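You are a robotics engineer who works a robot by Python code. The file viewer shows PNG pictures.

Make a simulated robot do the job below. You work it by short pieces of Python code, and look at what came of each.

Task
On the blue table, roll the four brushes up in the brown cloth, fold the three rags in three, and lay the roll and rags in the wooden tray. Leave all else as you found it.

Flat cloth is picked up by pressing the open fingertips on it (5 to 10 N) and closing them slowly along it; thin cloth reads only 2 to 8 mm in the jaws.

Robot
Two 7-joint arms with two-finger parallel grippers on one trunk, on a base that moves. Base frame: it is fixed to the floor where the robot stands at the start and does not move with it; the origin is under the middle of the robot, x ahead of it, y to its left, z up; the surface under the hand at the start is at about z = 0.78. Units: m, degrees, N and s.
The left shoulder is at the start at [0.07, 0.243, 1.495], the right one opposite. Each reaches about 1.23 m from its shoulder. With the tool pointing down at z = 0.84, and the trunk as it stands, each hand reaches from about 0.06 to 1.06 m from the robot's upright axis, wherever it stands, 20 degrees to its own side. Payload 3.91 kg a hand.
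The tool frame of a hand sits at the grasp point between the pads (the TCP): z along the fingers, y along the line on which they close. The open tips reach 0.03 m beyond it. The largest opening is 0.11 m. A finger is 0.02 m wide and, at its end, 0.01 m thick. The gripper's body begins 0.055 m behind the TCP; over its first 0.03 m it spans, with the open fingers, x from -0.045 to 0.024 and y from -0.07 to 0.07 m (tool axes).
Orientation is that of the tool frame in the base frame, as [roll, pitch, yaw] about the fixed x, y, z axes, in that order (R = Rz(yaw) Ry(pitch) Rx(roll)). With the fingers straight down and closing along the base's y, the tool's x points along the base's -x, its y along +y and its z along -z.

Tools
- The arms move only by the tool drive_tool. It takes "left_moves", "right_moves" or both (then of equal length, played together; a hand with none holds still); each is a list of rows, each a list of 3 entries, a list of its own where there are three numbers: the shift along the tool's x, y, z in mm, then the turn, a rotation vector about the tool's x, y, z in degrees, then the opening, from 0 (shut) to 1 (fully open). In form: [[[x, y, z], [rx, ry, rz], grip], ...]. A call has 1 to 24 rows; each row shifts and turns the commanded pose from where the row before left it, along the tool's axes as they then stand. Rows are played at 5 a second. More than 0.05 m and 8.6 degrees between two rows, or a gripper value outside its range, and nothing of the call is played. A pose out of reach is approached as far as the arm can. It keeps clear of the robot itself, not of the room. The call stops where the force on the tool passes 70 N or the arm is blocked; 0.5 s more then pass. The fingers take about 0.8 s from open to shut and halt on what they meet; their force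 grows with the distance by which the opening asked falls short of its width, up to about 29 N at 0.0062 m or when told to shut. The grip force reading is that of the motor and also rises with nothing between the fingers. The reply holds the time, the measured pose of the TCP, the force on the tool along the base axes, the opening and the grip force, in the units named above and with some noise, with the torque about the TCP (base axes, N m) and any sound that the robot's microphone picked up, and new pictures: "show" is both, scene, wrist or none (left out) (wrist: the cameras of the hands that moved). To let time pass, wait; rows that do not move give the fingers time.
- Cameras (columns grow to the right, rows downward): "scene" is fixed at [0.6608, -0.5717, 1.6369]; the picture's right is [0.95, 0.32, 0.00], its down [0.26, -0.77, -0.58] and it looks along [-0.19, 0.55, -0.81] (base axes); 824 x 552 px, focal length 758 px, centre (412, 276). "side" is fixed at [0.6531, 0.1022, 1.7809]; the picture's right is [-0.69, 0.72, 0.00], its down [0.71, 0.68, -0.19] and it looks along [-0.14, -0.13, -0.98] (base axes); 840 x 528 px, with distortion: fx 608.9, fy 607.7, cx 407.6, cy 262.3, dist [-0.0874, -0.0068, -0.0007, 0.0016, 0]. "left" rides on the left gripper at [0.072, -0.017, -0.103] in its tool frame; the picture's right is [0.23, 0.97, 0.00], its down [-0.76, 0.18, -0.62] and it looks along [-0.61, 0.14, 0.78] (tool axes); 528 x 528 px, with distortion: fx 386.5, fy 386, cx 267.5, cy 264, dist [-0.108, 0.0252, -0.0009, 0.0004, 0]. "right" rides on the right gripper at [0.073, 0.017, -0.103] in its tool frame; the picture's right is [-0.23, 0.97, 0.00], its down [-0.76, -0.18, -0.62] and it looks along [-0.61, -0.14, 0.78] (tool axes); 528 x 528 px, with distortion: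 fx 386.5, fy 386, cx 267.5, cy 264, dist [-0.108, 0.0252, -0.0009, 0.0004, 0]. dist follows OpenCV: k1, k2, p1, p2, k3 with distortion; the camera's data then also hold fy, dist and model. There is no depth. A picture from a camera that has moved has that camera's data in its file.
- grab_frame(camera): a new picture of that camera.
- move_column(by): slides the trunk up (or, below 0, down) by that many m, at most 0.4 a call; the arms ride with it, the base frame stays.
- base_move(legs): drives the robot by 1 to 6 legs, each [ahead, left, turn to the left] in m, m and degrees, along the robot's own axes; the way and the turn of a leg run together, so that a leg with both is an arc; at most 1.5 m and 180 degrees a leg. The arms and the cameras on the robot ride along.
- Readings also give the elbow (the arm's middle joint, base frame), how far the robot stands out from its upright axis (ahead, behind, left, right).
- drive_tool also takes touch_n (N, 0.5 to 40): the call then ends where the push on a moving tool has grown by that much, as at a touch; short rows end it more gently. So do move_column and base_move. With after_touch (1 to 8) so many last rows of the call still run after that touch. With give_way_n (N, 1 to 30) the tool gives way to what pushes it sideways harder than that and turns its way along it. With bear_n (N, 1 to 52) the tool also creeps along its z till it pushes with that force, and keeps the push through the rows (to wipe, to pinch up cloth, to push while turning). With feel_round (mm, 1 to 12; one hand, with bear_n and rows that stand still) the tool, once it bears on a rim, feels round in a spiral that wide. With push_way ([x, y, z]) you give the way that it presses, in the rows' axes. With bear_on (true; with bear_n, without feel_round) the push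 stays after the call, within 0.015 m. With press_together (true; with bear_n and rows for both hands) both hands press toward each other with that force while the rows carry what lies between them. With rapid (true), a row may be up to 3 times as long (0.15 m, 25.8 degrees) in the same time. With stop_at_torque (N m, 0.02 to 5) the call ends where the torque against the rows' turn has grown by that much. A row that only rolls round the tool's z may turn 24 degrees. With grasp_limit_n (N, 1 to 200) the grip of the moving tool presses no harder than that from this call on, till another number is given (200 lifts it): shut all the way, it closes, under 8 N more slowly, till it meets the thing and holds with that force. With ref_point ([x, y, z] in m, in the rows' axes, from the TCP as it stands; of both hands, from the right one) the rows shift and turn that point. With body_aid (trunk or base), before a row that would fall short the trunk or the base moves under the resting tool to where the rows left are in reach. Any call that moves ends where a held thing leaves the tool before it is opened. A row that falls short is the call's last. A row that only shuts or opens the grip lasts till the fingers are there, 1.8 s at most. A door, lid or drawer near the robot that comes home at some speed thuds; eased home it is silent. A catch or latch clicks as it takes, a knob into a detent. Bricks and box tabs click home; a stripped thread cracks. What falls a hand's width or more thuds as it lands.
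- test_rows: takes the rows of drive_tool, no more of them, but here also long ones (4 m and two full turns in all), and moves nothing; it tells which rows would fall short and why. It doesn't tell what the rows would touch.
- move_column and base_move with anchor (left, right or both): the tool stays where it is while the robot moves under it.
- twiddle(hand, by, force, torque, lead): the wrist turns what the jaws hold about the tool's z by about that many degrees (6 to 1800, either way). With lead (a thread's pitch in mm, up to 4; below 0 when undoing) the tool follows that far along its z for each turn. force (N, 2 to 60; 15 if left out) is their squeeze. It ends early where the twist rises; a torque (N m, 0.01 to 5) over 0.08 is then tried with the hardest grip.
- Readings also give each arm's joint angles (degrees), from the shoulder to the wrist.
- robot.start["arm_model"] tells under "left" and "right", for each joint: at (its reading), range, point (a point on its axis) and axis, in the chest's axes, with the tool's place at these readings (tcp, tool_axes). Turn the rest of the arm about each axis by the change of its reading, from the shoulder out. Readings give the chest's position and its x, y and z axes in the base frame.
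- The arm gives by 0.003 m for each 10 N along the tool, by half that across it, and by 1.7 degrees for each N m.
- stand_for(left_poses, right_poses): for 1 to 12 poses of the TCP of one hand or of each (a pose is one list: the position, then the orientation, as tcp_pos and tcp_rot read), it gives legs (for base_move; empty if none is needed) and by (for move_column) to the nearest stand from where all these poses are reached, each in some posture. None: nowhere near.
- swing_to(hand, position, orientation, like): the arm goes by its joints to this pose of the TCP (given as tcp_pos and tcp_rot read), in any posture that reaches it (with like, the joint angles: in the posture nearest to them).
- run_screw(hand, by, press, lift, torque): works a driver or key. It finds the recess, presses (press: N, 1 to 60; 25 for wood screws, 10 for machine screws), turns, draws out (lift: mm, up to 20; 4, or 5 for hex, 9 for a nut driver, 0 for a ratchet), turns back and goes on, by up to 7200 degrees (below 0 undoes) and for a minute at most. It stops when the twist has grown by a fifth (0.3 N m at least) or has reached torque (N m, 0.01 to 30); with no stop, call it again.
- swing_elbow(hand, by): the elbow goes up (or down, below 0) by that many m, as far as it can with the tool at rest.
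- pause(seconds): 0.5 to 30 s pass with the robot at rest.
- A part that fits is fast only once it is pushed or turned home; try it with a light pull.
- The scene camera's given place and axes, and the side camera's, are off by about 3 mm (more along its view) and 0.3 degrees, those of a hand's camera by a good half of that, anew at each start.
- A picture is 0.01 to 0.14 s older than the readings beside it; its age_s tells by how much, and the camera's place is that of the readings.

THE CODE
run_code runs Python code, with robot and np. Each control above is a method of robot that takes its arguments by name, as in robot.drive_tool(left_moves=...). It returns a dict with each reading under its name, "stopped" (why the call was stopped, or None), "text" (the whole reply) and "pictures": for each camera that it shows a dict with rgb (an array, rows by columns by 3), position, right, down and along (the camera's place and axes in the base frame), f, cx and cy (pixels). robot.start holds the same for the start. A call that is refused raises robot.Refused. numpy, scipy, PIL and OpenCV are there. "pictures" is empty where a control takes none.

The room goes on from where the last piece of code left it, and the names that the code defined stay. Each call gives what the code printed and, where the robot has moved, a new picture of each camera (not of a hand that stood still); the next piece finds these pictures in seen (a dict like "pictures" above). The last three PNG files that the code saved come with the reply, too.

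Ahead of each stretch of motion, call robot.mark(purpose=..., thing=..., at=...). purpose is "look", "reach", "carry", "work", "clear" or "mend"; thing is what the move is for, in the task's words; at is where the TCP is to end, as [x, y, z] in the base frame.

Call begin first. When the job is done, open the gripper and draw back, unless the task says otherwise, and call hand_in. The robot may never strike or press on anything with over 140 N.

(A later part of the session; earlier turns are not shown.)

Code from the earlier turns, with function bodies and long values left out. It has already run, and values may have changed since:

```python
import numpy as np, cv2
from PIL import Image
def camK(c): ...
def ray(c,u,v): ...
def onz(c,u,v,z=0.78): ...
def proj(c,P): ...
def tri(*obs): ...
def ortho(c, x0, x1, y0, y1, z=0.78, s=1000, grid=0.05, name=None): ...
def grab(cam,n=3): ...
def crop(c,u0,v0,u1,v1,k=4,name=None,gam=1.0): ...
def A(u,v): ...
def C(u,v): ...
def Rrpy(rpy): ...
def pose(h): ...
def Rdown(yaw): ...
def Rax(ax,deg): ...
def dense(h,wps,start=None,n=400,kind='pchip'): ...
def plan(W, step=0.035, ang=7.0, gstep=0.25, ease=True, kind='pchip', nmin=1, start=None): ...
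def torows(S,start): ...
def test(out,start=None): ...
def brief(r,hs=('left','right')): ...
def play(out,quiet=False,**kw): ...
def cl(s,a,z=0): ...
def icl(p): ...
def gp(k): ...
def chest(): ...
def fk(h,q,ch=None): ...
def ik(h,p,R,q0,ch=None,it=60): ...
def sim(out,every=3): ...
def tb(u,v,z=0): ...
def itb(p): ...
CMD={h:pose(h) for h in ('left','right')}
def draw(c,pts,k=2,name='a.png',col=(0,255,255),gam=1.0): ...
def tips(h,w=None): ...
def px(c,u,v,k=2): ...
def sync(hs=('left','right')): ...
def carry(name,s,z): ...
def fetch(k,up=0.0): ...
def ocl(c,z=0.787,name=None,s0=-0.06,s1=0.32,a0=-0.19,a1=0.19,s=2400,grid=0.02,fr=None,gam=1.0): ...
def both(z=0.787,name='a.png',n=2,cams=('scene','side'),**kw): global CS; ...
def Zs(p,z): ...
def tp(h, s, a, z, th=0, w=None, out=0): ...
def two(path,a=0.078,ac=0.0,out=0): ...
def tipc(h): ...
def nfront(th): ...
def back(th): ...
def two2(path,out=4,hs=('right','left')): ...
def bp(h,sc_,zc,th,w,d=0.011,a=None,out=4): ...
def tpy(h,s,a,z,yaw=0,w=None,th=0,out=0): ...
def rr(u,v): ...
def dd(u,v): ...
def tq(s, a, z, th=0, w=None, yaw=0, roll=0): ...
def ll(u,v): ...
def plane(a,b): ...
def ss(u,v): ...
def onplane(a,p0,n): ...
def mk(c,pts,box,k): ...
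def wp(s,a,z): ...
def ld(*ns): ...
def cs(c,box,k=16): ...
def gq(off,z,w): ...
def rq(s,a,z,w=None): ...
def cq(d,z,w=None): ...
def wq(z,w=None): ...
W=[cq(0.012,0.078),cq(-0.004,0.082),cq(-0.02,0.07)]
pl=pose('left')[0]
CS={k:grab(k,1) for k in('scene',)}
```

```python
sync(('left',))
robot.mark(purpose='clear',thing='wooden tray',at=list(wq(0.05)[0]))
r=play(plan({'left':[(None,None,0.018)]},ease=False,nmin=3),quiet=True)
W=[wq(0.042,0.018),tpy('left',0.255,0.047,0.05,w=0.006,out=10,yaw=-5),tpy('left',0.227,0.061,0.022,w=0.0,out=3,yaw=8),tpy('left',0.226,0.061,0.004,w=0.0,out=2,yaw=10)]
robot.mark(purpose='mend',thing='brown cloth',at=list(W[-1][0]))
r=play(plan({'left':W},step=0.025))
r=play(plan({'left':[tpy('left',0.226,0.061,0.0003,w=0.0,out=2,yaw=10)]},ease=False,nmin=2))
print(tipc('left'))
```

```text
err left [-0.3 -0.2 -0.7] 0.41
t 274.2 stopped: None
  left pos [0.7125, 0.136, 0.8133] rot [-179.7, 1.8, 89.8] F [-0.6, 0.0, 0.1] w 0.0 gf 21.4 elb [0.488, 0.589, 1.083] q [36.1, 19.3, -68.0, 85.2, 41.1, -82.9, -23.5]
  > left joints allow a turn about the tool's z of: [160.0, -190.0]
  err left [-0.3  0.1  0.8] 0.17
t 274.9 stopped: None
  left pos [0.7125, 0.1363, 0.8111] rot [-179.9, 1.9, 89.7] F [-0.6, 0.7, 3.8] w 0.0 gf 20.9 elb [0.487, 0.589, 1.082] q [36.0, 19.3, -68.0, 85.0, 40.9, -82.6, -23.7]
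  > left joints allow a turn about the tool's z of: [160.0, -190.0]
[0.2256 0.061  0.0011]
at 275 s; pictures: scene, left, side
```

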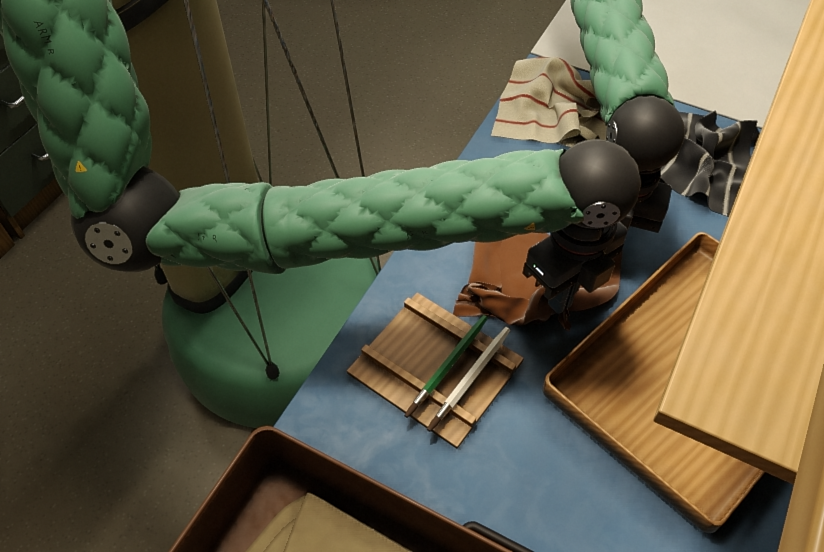

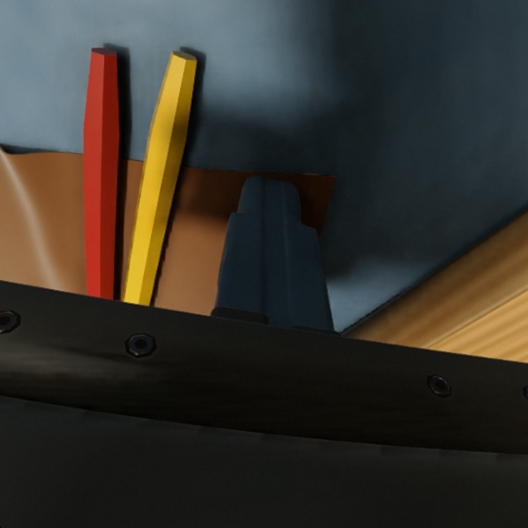

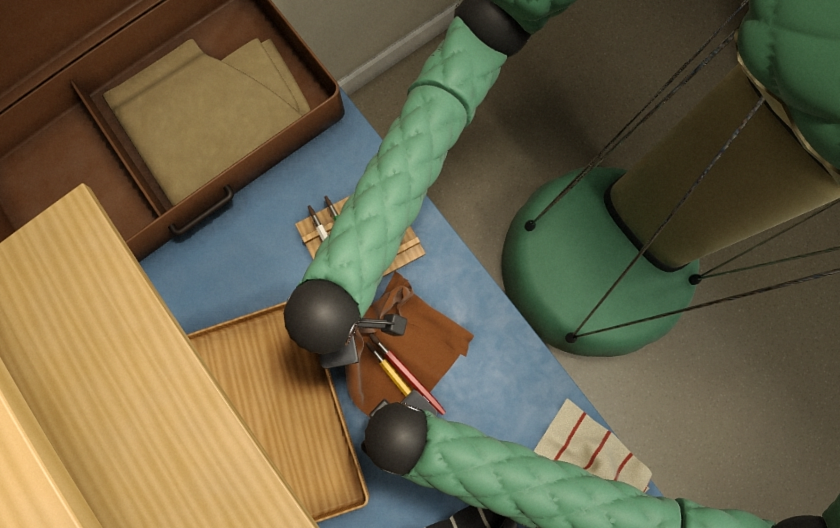

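```python
Wl=[tpy('left',0.228,0.095,0.0002,w=0.0,out=2,yaw=5),tpy('left',0.230,0.130,0.0002,w=0.0,out=2,yaw=0)]
Wr=[tq(0.212,-0.094,0.04,0,yaw=-20),tq(0.212,-0.078,0.008,0,yaw=-15)]
robot.mark(purpose='mend',thing='brown cloth',at=list(Wl[-1][0]))
r=play(plan({'left':Wl,'right':Wr},step=0.012))
both(0.783,'a.png',n=1,s0=-0.06,s1=0.34,a0=-0.2,a1=0.2,s=2300,gam=0.8)
```

```text
err left [-0.3 -0.3  0.9] 0.33
  err right [ 1.4  0.9 -0.4] 0.33
t 277.0 stopped: None
  left pos [0.7291, 0.2031, 0.8111] rot [179.9, 2.1, 79.9] F [-0.9, -1.7, 3.1] w 0.0 gf 20.8 elb [0.489, 0.644, 1.101] q [36.7, 25.5, -68.5, 87.4, 44.3, -80.2, -35.6]
  right pos [0.6753, 0.0019, 0.8176] rot [-179.9, -0.3, 154.5] F [0.2, 1.0, 0.0] w 0.0021 gf 17.6 elb [0.194, -0.156, 0.995] q [12.3, 18.0, -28.9, 94.0, 21.6, -96.0, 45.6]
  > left joints allow a turn about the tool's z of: [150.0, -230.0]
  > right joints allow a turn about the tool's z of: [110.0, -250.0]
at 278 s; pictures: scene, right, left, side, a.png
```

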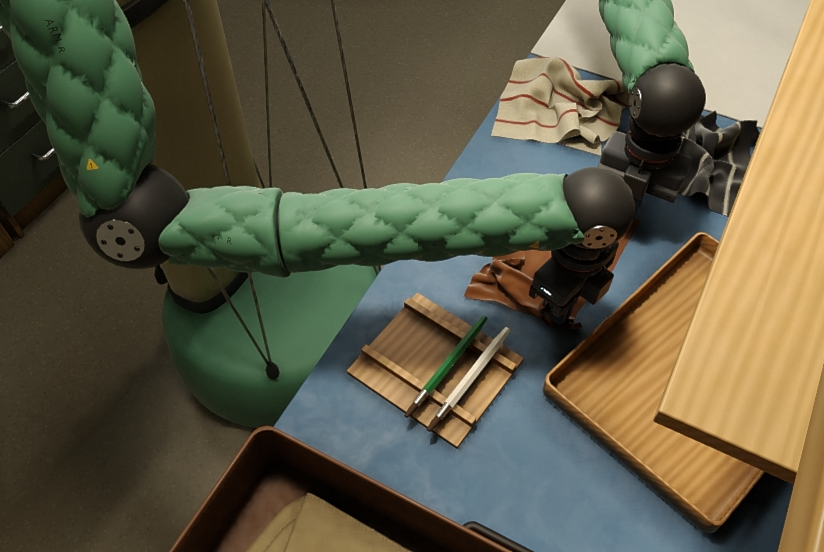

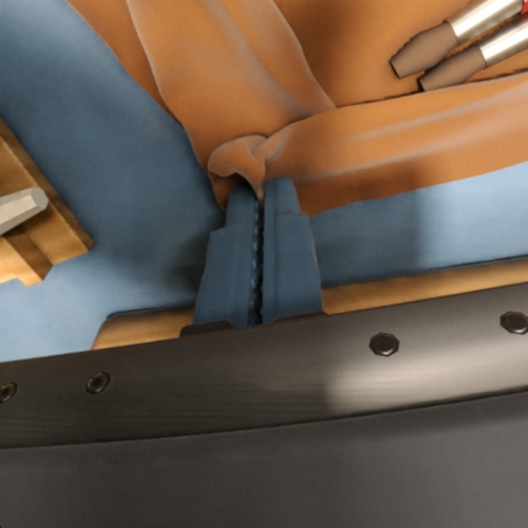

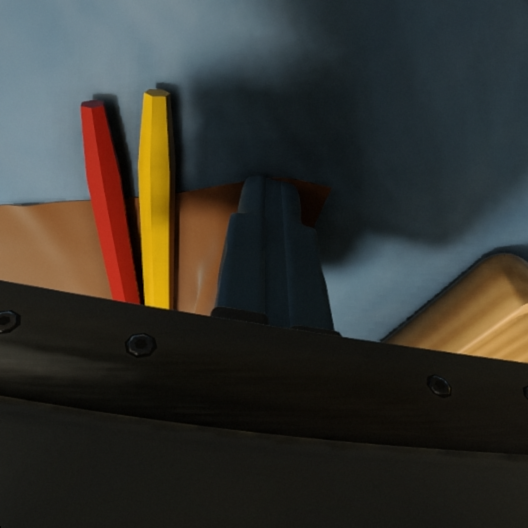

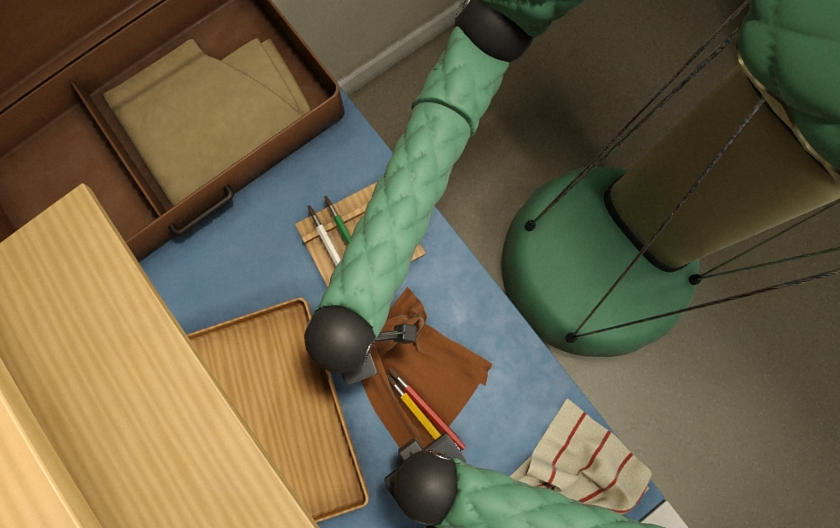

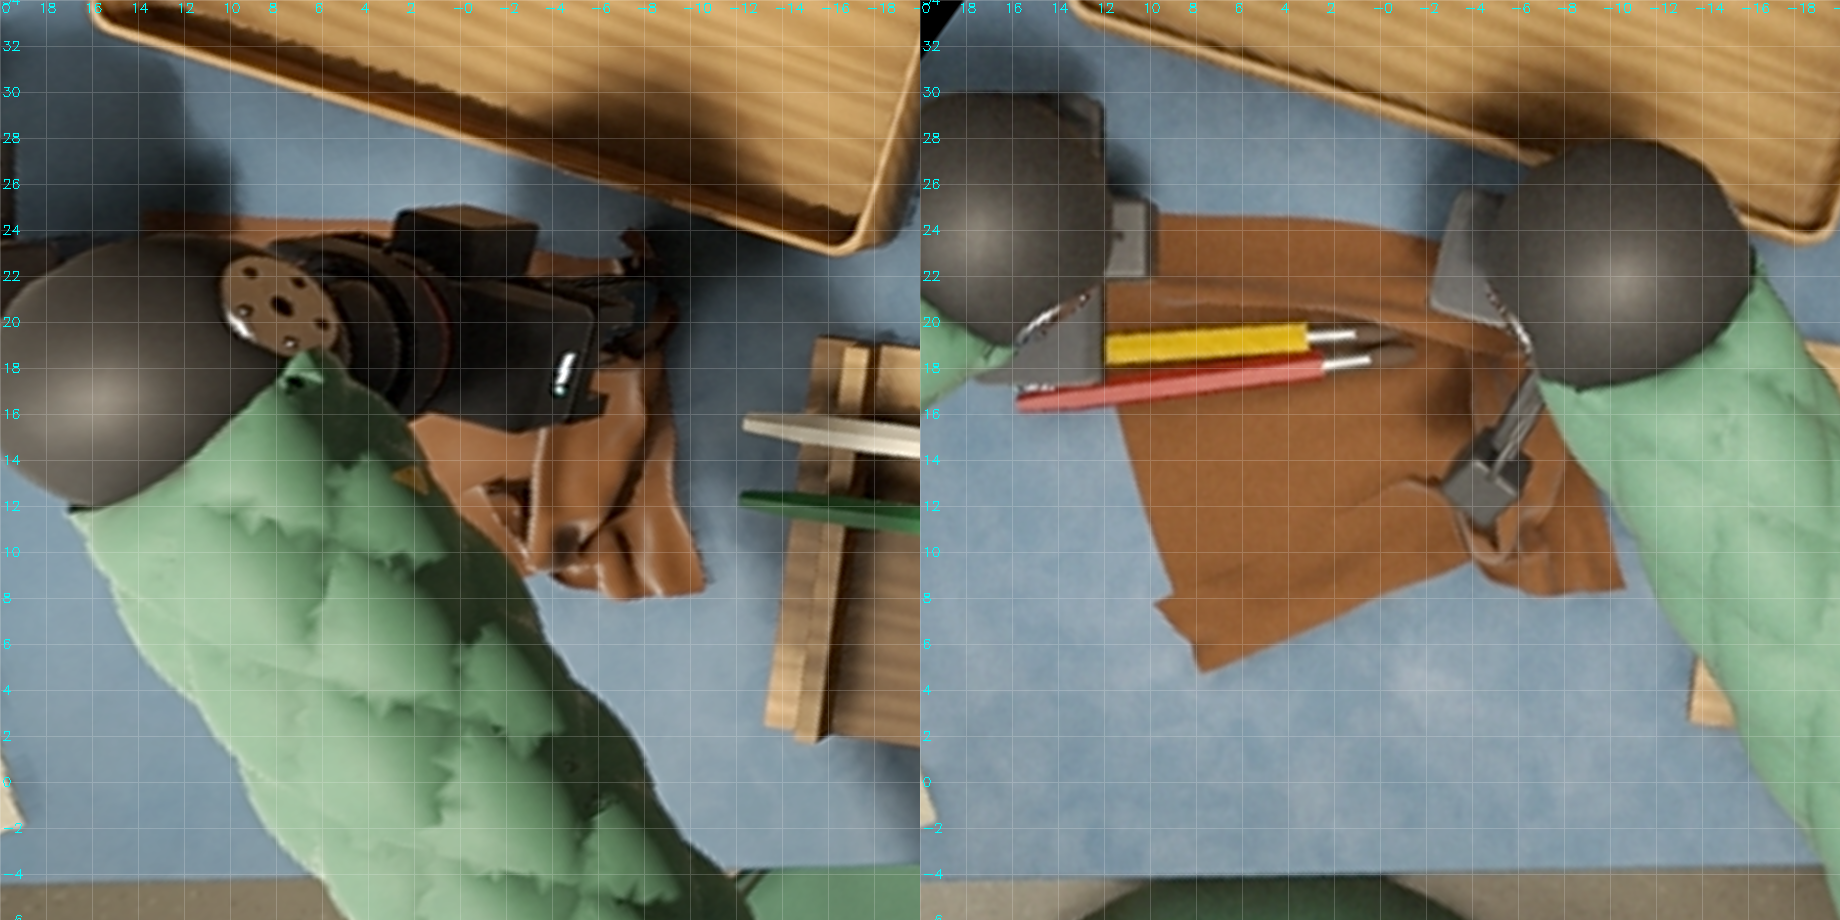

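```python
sync(('right',))
robot.mark(purpose='clear',thing='brown cloth',at=list(tq(0.212,-0.078,0.04)[0]))
r=play(plan({'right':[tq(0.212,-0.080,0.008,0,yaw=-15,w=0.03)]},ease=False,nmin=3),quiet=True)
W=[tq(0.208,-0.083,0.04,0,yaw=-15,w=0.032),tpy('right',0.13,-0.105,0.075,yaw=-25,w=0.034,out=4),tpy('right',0.075,-0.10,0.07,yaw=-5,w=0.035,out=8)]
print([np.degrees((W[i][1].inv()*W[i+1][1]).magnitude()) for i in range(2)])
out=plan({'right':W},step=0.035)
sim(out,4)
```

```text
[np.float64(80.08315569846316), np.float64(20.392086537879607)]
right 0 elb [ 0.197 -0.16   0.997] wr [ 0.671 -0.002  1.028] q [ 13.  18. -28.  95.  22. -97.  45.] 0.0
right 4 elb [ 0.188 -0.189  1.006] wr [ 0.651 -0.008  1.058] q [ 12.  22. -30. 100.  25. -99.  39.] 0.0
right 8 elb [ 0.183 -0.243  1.031] wr [ 0.627 -0.014  1.07 ] q [ 14.  28. -36. 104.  31. -96.  18.] 0.0
right 12 elb [ 0.178 -0.297  1.064] wr [ 0.596 -0.021  1.074] q [ 15.  35. -42. 108.  37. -91.  -7.] 0.0
right 16 elb [ 0.156 -0.338  1.091] wr [ 0.546 -0.025  1.071] q [ 15.  41. -47. 113.  41. -85. -27.] 0.0
right 18 elb [ 0.145 -0.348  1.098] wr [ 0.527 -0.025  1.068] q [ 14.  43. -48. 115.  42. -83. -32.] 0.0001
at 279 s; pictures: scene, right, side
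```

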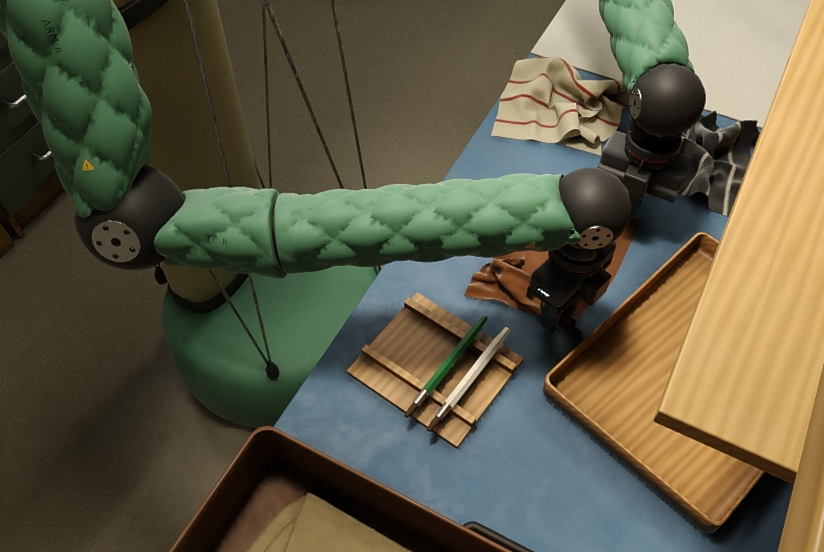

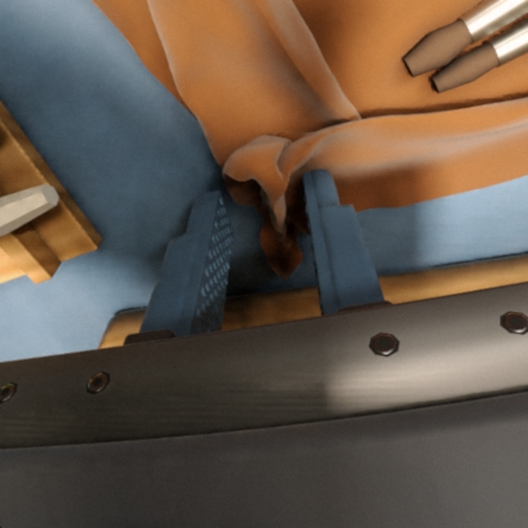

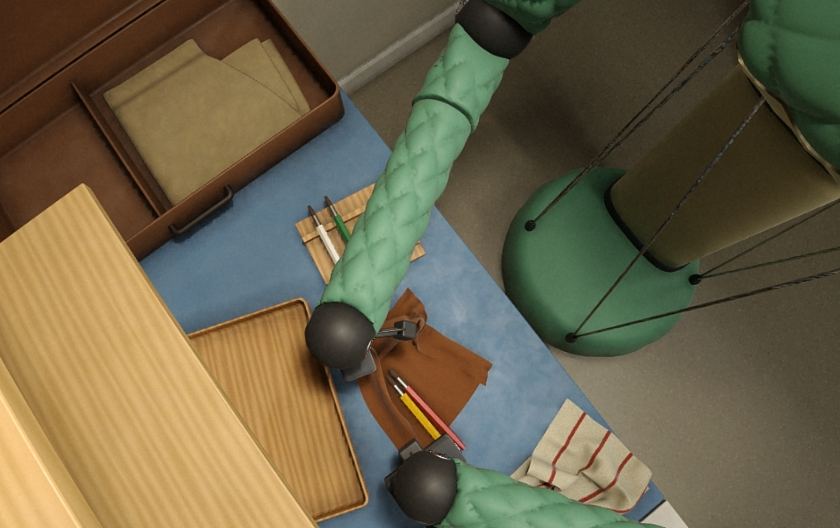

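```python
W=[tq(0.208,-0.082,0.038,0,yaw=-15,w=0.032),tq(0.15,-0.095,0.07,-3,yaw=-8,w=0.034),tq(0.09,-0.10,0.07,-5,yaw=0,w=0.036)]
robot.mark(purpose='mend',thing='brown cloth',at=list(W[-1][0]))
r=play(plan({'right':W},step=0.03))
Rc=grab('right',2); CS={k:grab(k,1) for k in('scene','side')}
Image.fromarray(np.hstack([ocl(c,0.785,s0=0.0,s1=0.28,a0=-0.15,a1=0.12,s=2400,grid=0.02,gam=0.8) for c in (Rc,CS['scene'],CS['side'])])).save('a.png')
```

```text
err right [-0.7 -1.5  0. ] 0.35
t 281.3 stopped: None
  right pos [0.5467, 0.0004, 0.8799] rot [179.7, 5.0, 169.4] F [-0.2, -0.8, -0.4] w 0.0355 gf 0.0 elb [0.085, -0.231, 1.013] q [1.7, 28.4, -31.1, 115.9, 22.1, -96.5, 40.2]
  > right joints allow a turn about the tool's z of: [120.0, -280.0]
at 281 s; pictures: scene, right, side, a.png
```

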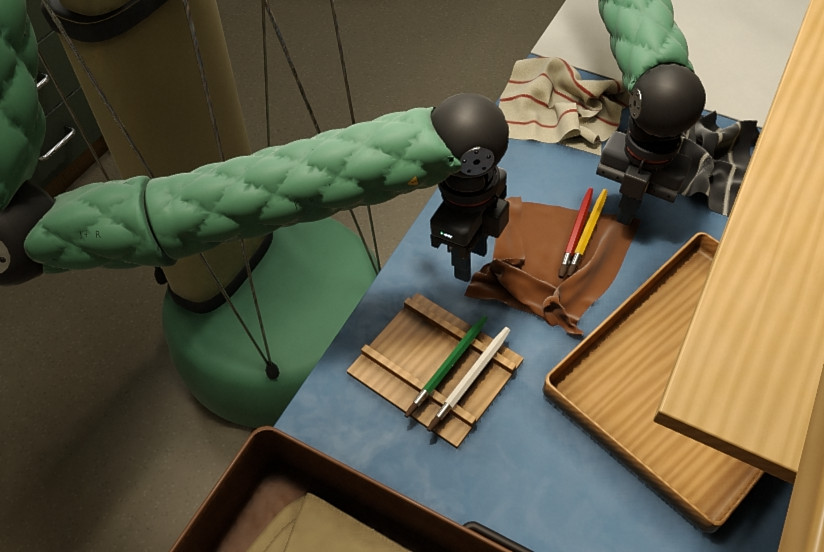

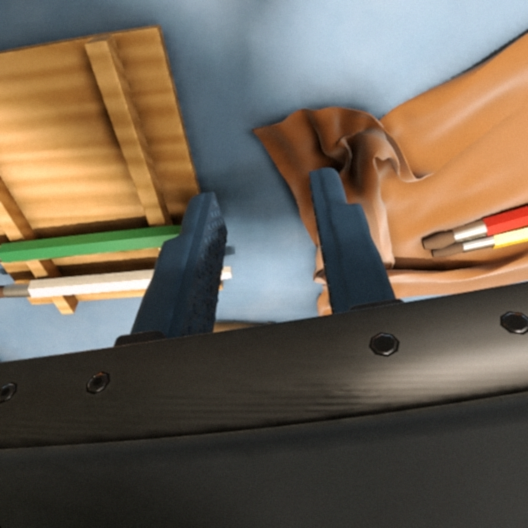

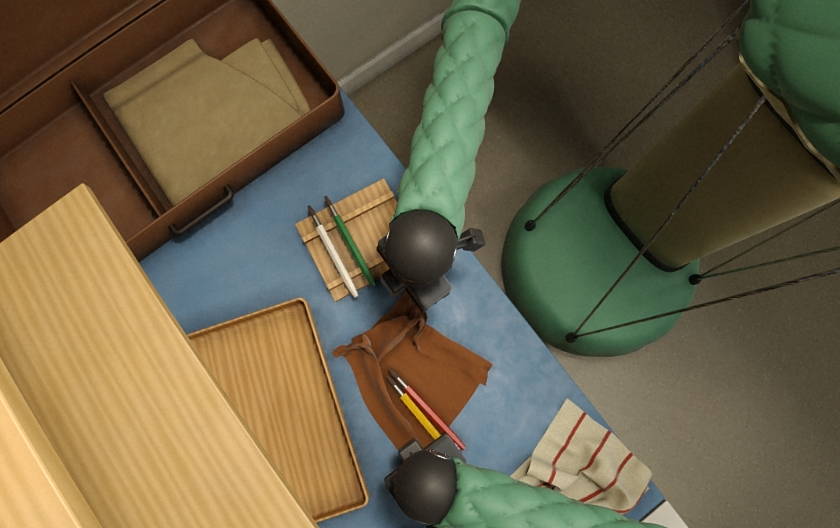

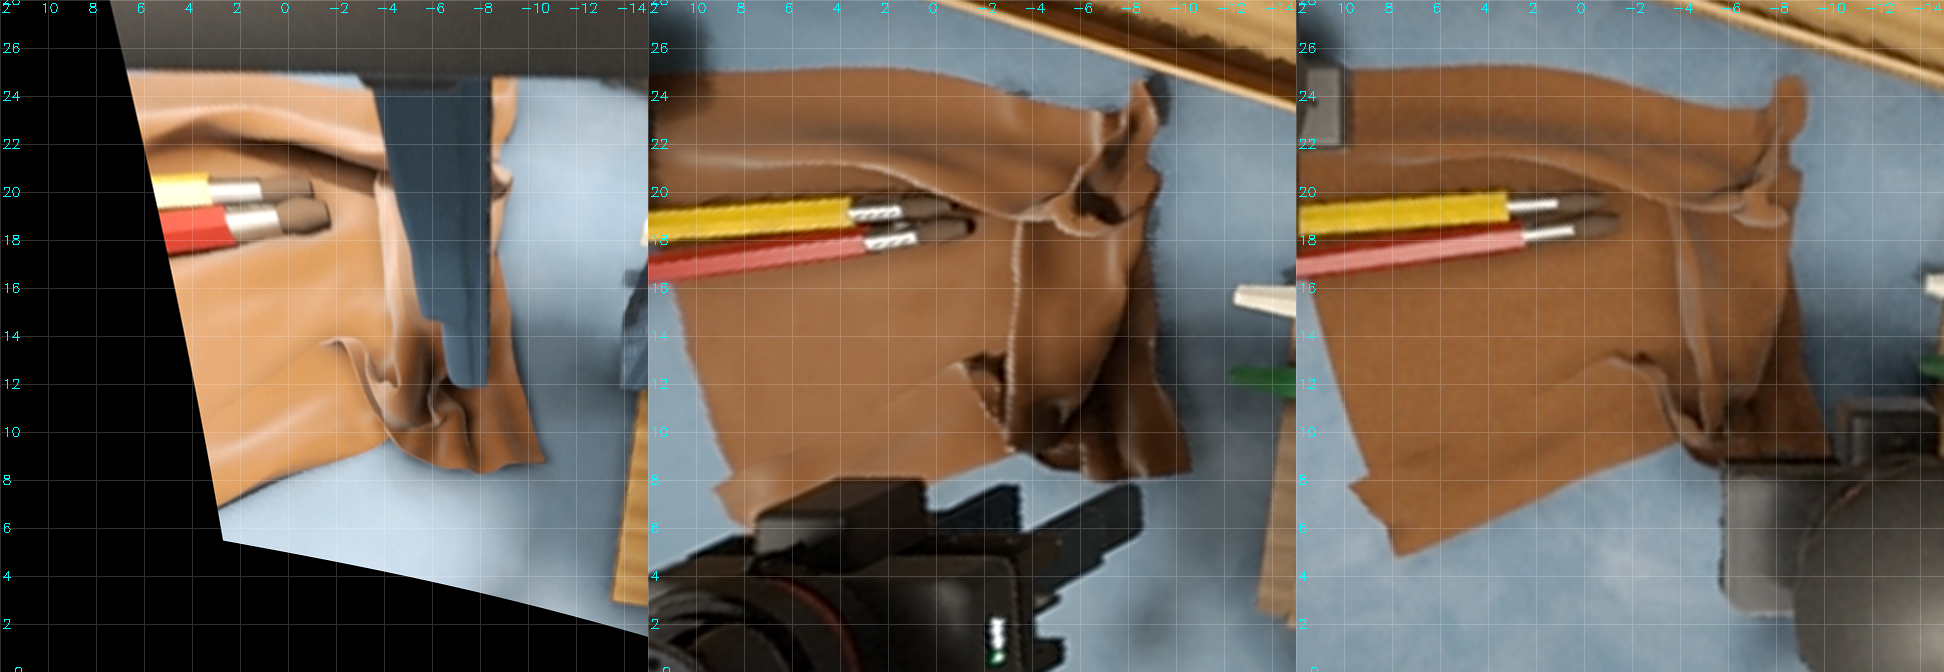

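```python
W=[tq(0.097,-0.093,0.03,-2,w=0.004),tq(0.0975,-0.092,0.006,0,w=0.0)]
robot.mark(purpose='mend',thing='brown cloth',at=list(W[-1][0]))
r=play(plan({'right':W},step=0.02),quiet=True)
r=play(plan({'right':[tq(0.0975,-0.092,0.0002,0,w=0.0)]},ease=False,nmin=3))
print(tipc('right'))
W=[tq(0.05,-0.097,0.0001,0,w=0.0),tq(-0.002,-0.100,0.0001,0,w=0.0)]
robot.mark(purpose='mend',thing='brown cloth',at=list(W[-1][0]))
r=play(plan({'right':W},step=0.012))
print(tipc('right'),r['left_contact_force'])
both(0.783,'a.png',n=1,s0=-0.06,s1=0.30,a0=-0.17,a1=0.2,s=2400,gam=0.8)
```

```text
err right [-0.5 -1.2  1. ] 0.3
t 283.7 stopped: None
  right pos [0.5583, 0.0067, 0.8112] rot [179.8, 0.1, 169.4] F [0.1, -0.9, 2.0] w 0.0 gf 0.0 elb [0.1, -0.209, 1.003] q [3.0, 25.7, -32.6, 106.4, 23.0, -93.7, 37.9]
  > right joints allow a turn about the tool's z of: [120.0, -270.0]
[ 0.0973 -0.0932  0.0012]
  err right [-0.6 -0.9  1. ] 0.3
t 286.2 stopped: None
  right pos [0.4589, 0.0171, 0.8111] rot [179.8, 0.1, 169.4] F [0.8, -0.8, 4.1] w 0.0 gf 0.1 elb [0.016, -0.227, 1.015] q [-6.5, 29.2, -32.8, 115.4, 20.1, -92.4, 41.3]
  > right joints allow a turn about the tool's z of: [110.0, -280.0]
[-0.0024 -0.1009  0.0011] [-1.0, -0.1, 4.0]
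at 287 s; pictures: scene, right, side, a.png
```

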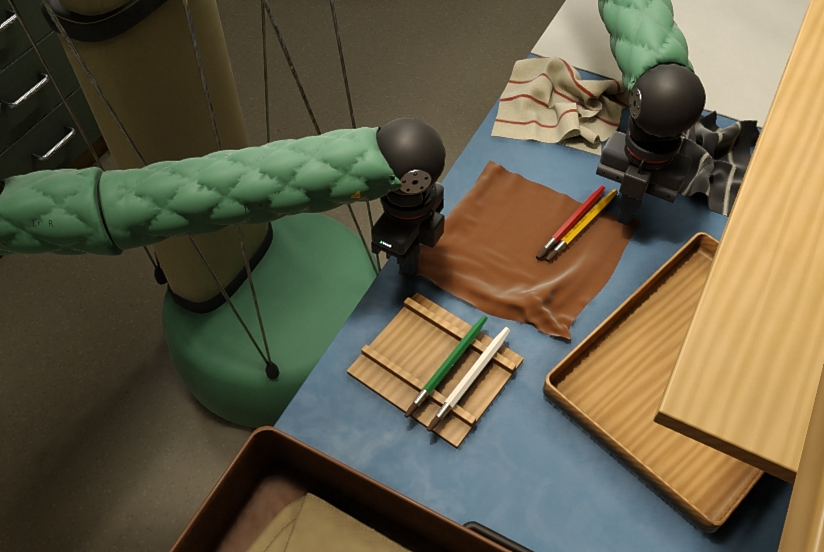

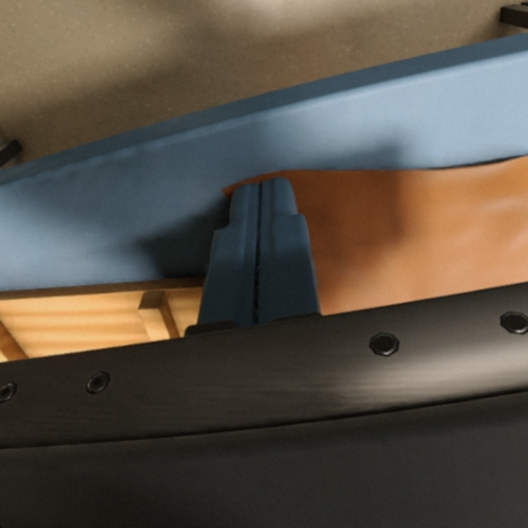

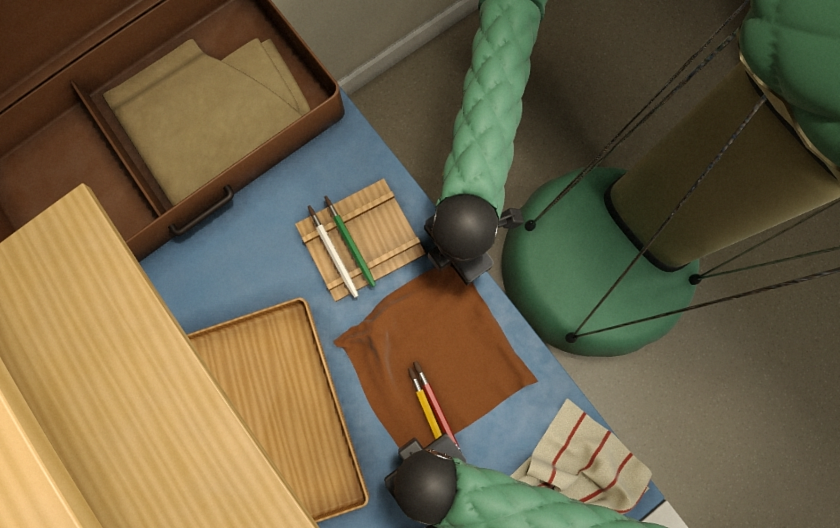

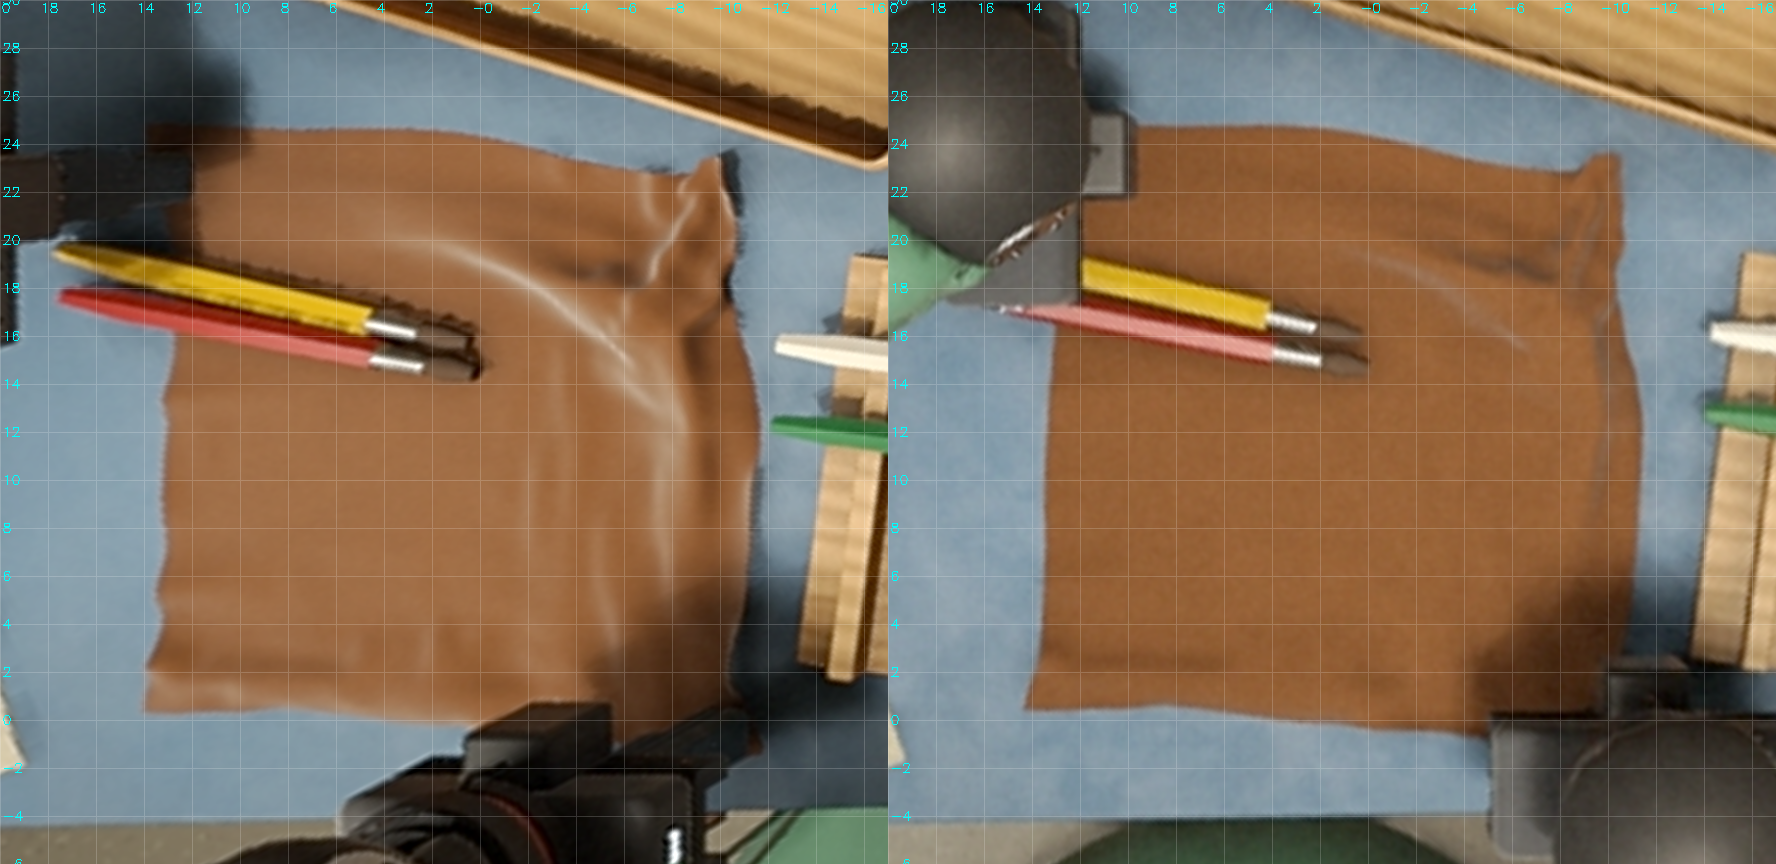

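```python
Wl=[tpy('left',0.229,0.130,0.03,w=0.0,out=2),tpy('left',0.12,0.13,0.05,w=0.0,out=2),tpy('left',0.022,0.126,0.028,w=0.0,out=2),tpy('left',0.019,0.126,0.005,w=0.0,out=2)]
Wr=[tq(0.0,-0.100,0.03,0,w=0.0),tq(0.11,-0.095,0.055,0,w=0.0),tq(0.214,-0.09,0.032,0,w=0.0),tq(0.217,-0.090,0.005,0,w=0.0)]
robot.mark(purpose='mend',thing='brown cloth',at=list(Wr[-1][0]))
r=play(plan({'left':Wl,'right':Wr},step=0.035),quiet=True)
r=play(plan({'left':[tpy('left',0.019,0.126,0.0002,w=0.0,out=2)],'right':[tq(0.217,-0.090,0.0002,0,w=0.0)]},ease=False,nmin=2))
r=play(plan({'left':[tpy('left',0.005,0.134,0.0002,w=0.0,out=2)],'right':[tq(0.222,-0.102,0.0002,0,w=0.0)]},ease=False,nmin=4))
both(0.783,'a.png',n=1,s0=-0.06,s1=0.30,a0=-0.17,a1=0.2,s=2400,gam=0.8)
```

```text
err left [-0.2 -1.5  1. ] 0.22
  err right [-0.4 -1.1  1. ] 0.3
t 291.2 stopped: None
  left pos [0.5209, 0.236, 0.8112] rot [180.0, 1.9, 79.8] F [-0.4, 0.3, 7.8] w 0.0 gf 21.0 elb [0.404, 0.726, 1.077] q [25.8, 33.5, -73.8, 109.6, 34.3, -83.3, -20.9]
  right pos [0.6763, -0.0128, 0.8112] rot [179.8, 0.1, 169.4] F [-0.7, -0.5, 2.3] w 0.0 gf 0.0 elb [0.201, -0.189, 1.009] q [14.0, 21.6, -32.4, 93.1, 25.5, -93.0, 33.0]
  > left joints allow a turn about the tool's z of: [200.0, -210.0]
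  > right joints allow a turn about the tool's z of: [130.0, -230.0]
  err left [ 0.3 -1.5  1. ] 0.23
  err right [-0.4 -0.5  1. ] 0.24
t 292.4 stopped: None
  left pos [0.5091, 0.2464, 0.8112] rot [179.9, 2.0, 79.8] F [1.2, -1.3, 8.7] w 0.0 gf 21.1 elb [0.396, 0.737, 1.079] q [24.9, 34.7, -74.0, 111.1, 33.6, -83.0, -20.4]
  right pos [0.679, -0.0249, 0.8112] rot [179.8, 0.1, 169.5] F [-0.4, 0.4, 3.1] w 0.0 gf 0.0 elb [0.201, -0.194, 1.011] q [14.2, 22.2, -31.9, 92.7, 26.1, -92.7, 32.2]
  > left joints allow a turn about the tool's z of: [200.0, -210.0]
  > right joints allow a turn about the tool's z of: [130.0, -230.0]
at 293 s; pictures: scene, right, left, side, a.png
```

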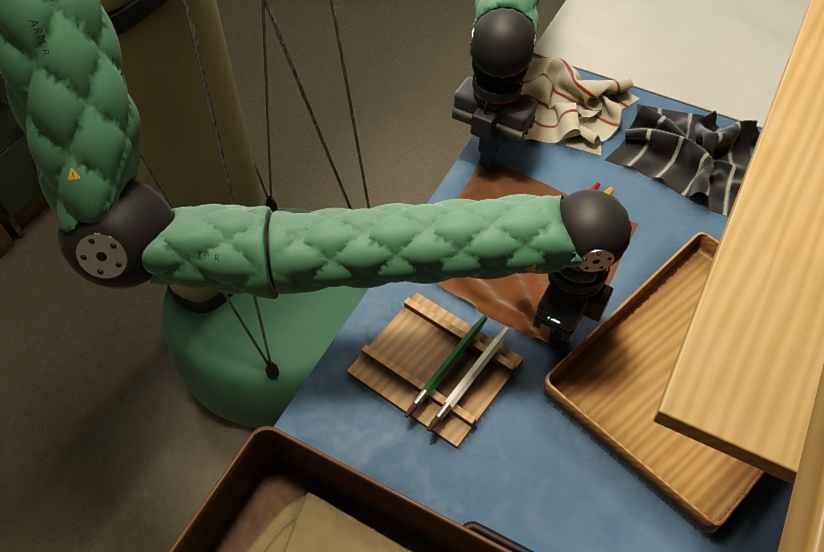

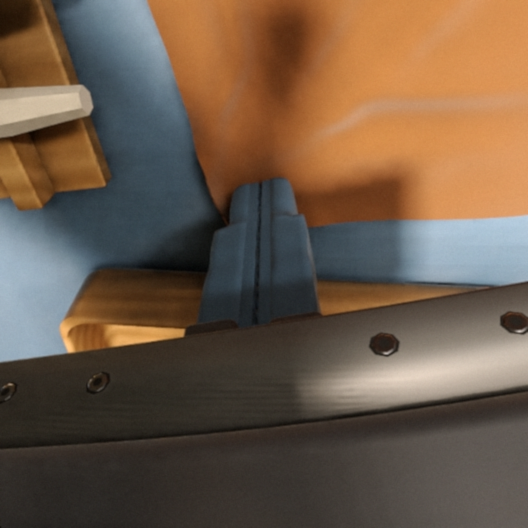

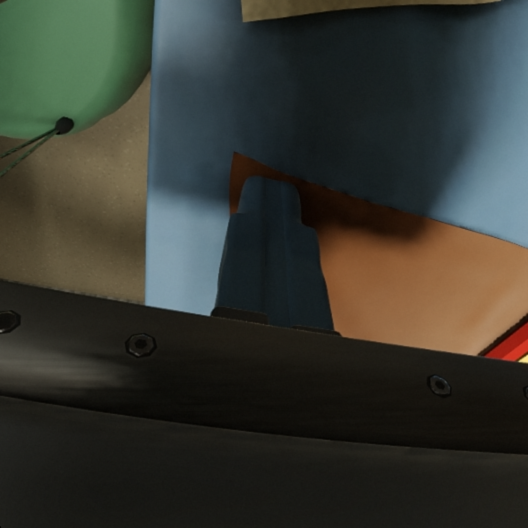

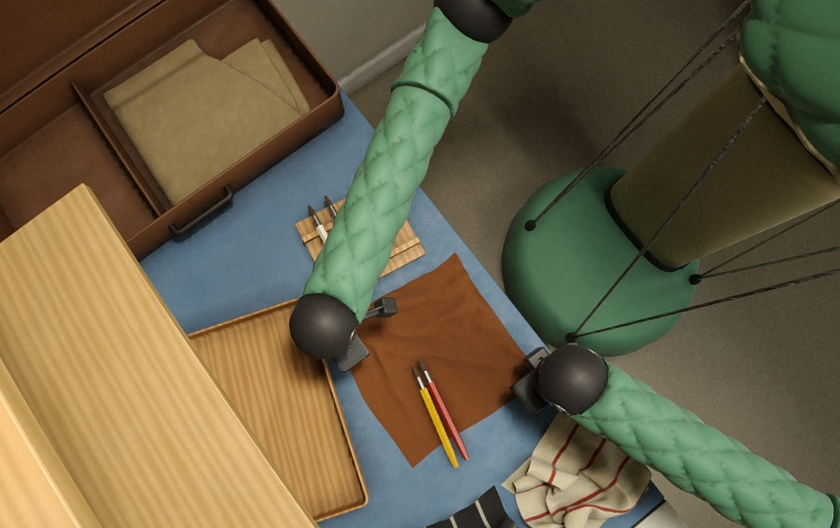

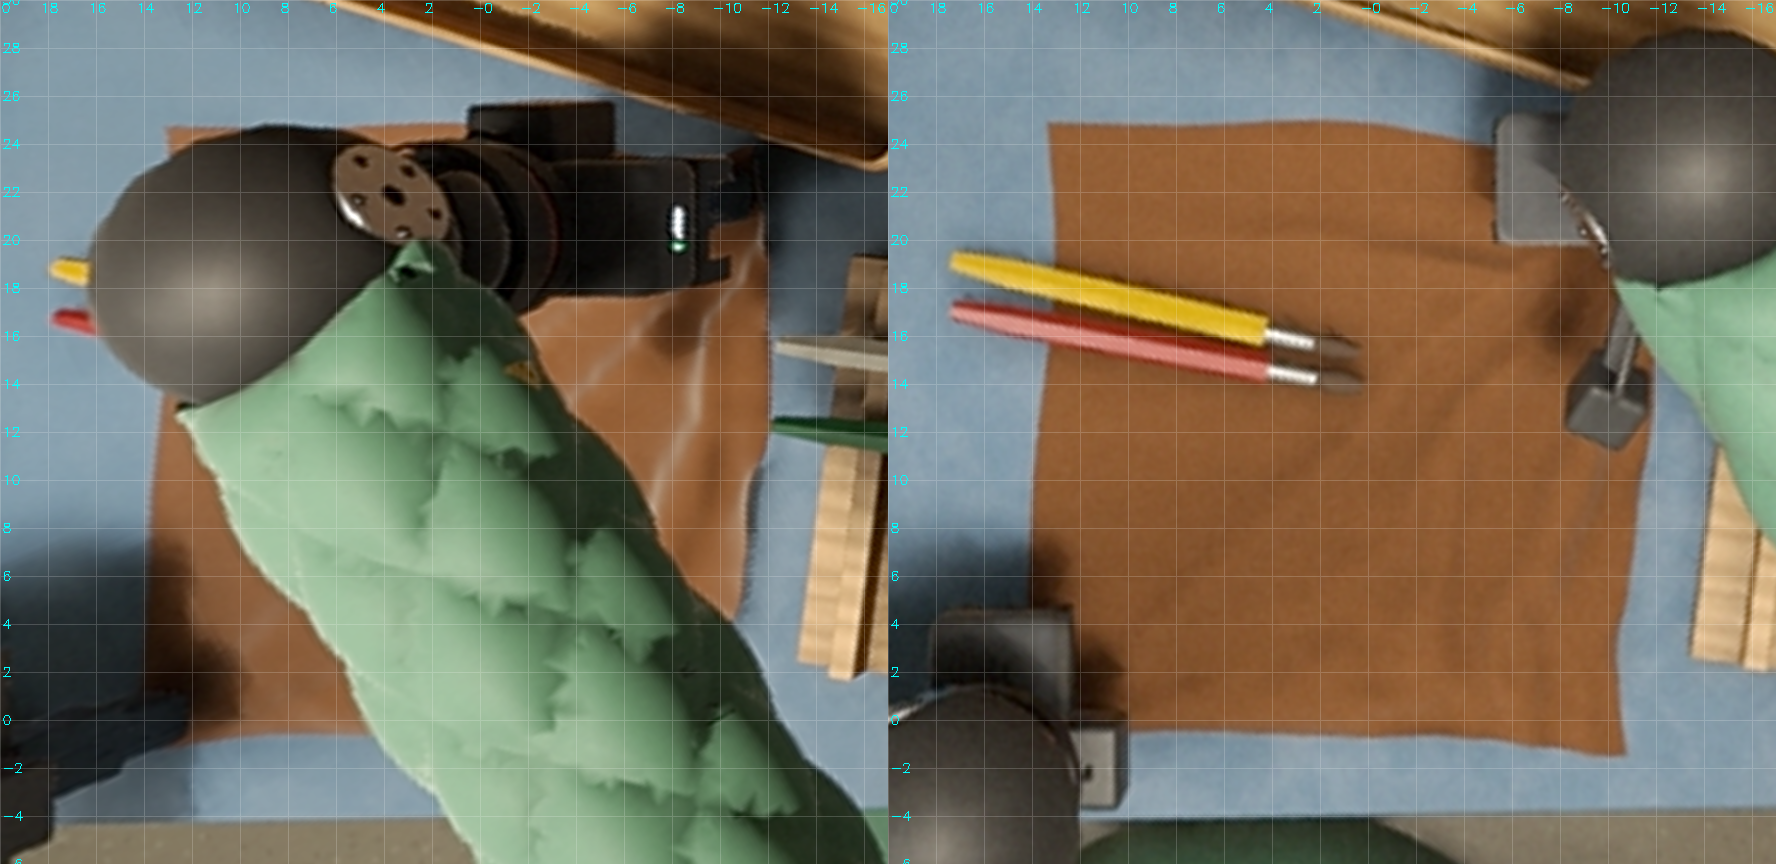

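```python
Wl=[tpy('left',0.006,0.134,0.025,w=0.004,out=2),tpy('left',0.07,0.12,0.05,w=0.02,out=2,yaw=-5),tpy('left',0.14,0.098,0.05,w=0.036,out=2,yaw=-10),tpy('left',0.164,0.090,0.035,w=0.038,out=0,yaw=-11.7)]
Wr=[tq(0.221,-0.102,0.028,0,w=0.002),tq(0.20,-0.14,0.065,0,w=0.012,yaw=28),tq(0.17,-0.195,0.068,0,w=0.022,yaw=62),tpy('right',0.153,-0.222,0.052,w=0.026,yaw=-7.6)]
out=plan({'left':Wl,'right':Wr},step=0.03,ang=8)
robot.mark(purpose='reach',thing='red and yellow brushes',at=list(Wl[-1][0]))
r=play(out)
Lc=grab('left',1); Rc=grab('right',1); CS={k:grab(k,1) for k in('scene',)}
Image.fromarray(np.hstack([ocl(Lc,0.7875,s0=0.10,s1=0.23,a0=-0.02,a1=0.19,s=4000,grid=0.01,gam=0.8),ocl(Rc,0.8065,s0=0.08,s1=0.21,a0=-0.33,a1=-0.12,s=4000,grid=0.01,gam=0.8)])).save('a.png')
```

```text
err left [-0.6 -0.6 -1.9] 0.24
  err right [-0.9 -0.4  0.2] 0.17
t 297.6 stopped: None
  left pos [0.6565, 0.1743, 0.8431] rot [-179.8, 0.1, 68.0] F [-0.7, 0.3, 0.1] w 0.038 gf 0.1 elb [0.489, 0.647, 1.102] q [37.0, 26.0, -73.1, 96.8, 42.7, -85.5, -37.9]
  right pos [0.589, -0.1304, 0.8622] rot [179.9, 0.1, -108.1] F [-1.2, -1.5, -2.3] w 0.025 gf 0.0 elb [0.155, -0.379, 1.13] q [16.7, 46.7, -44.9, 106.4, 44.2, -84.5, -38.4]
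  > left joints allow a turn about the tool's z of: [150.0, -220.0]
  > right joints allow a turn about the tool's z of: [250.0, -150.0]
at 298 s; pictures: scene, right, left, side, a.png
```

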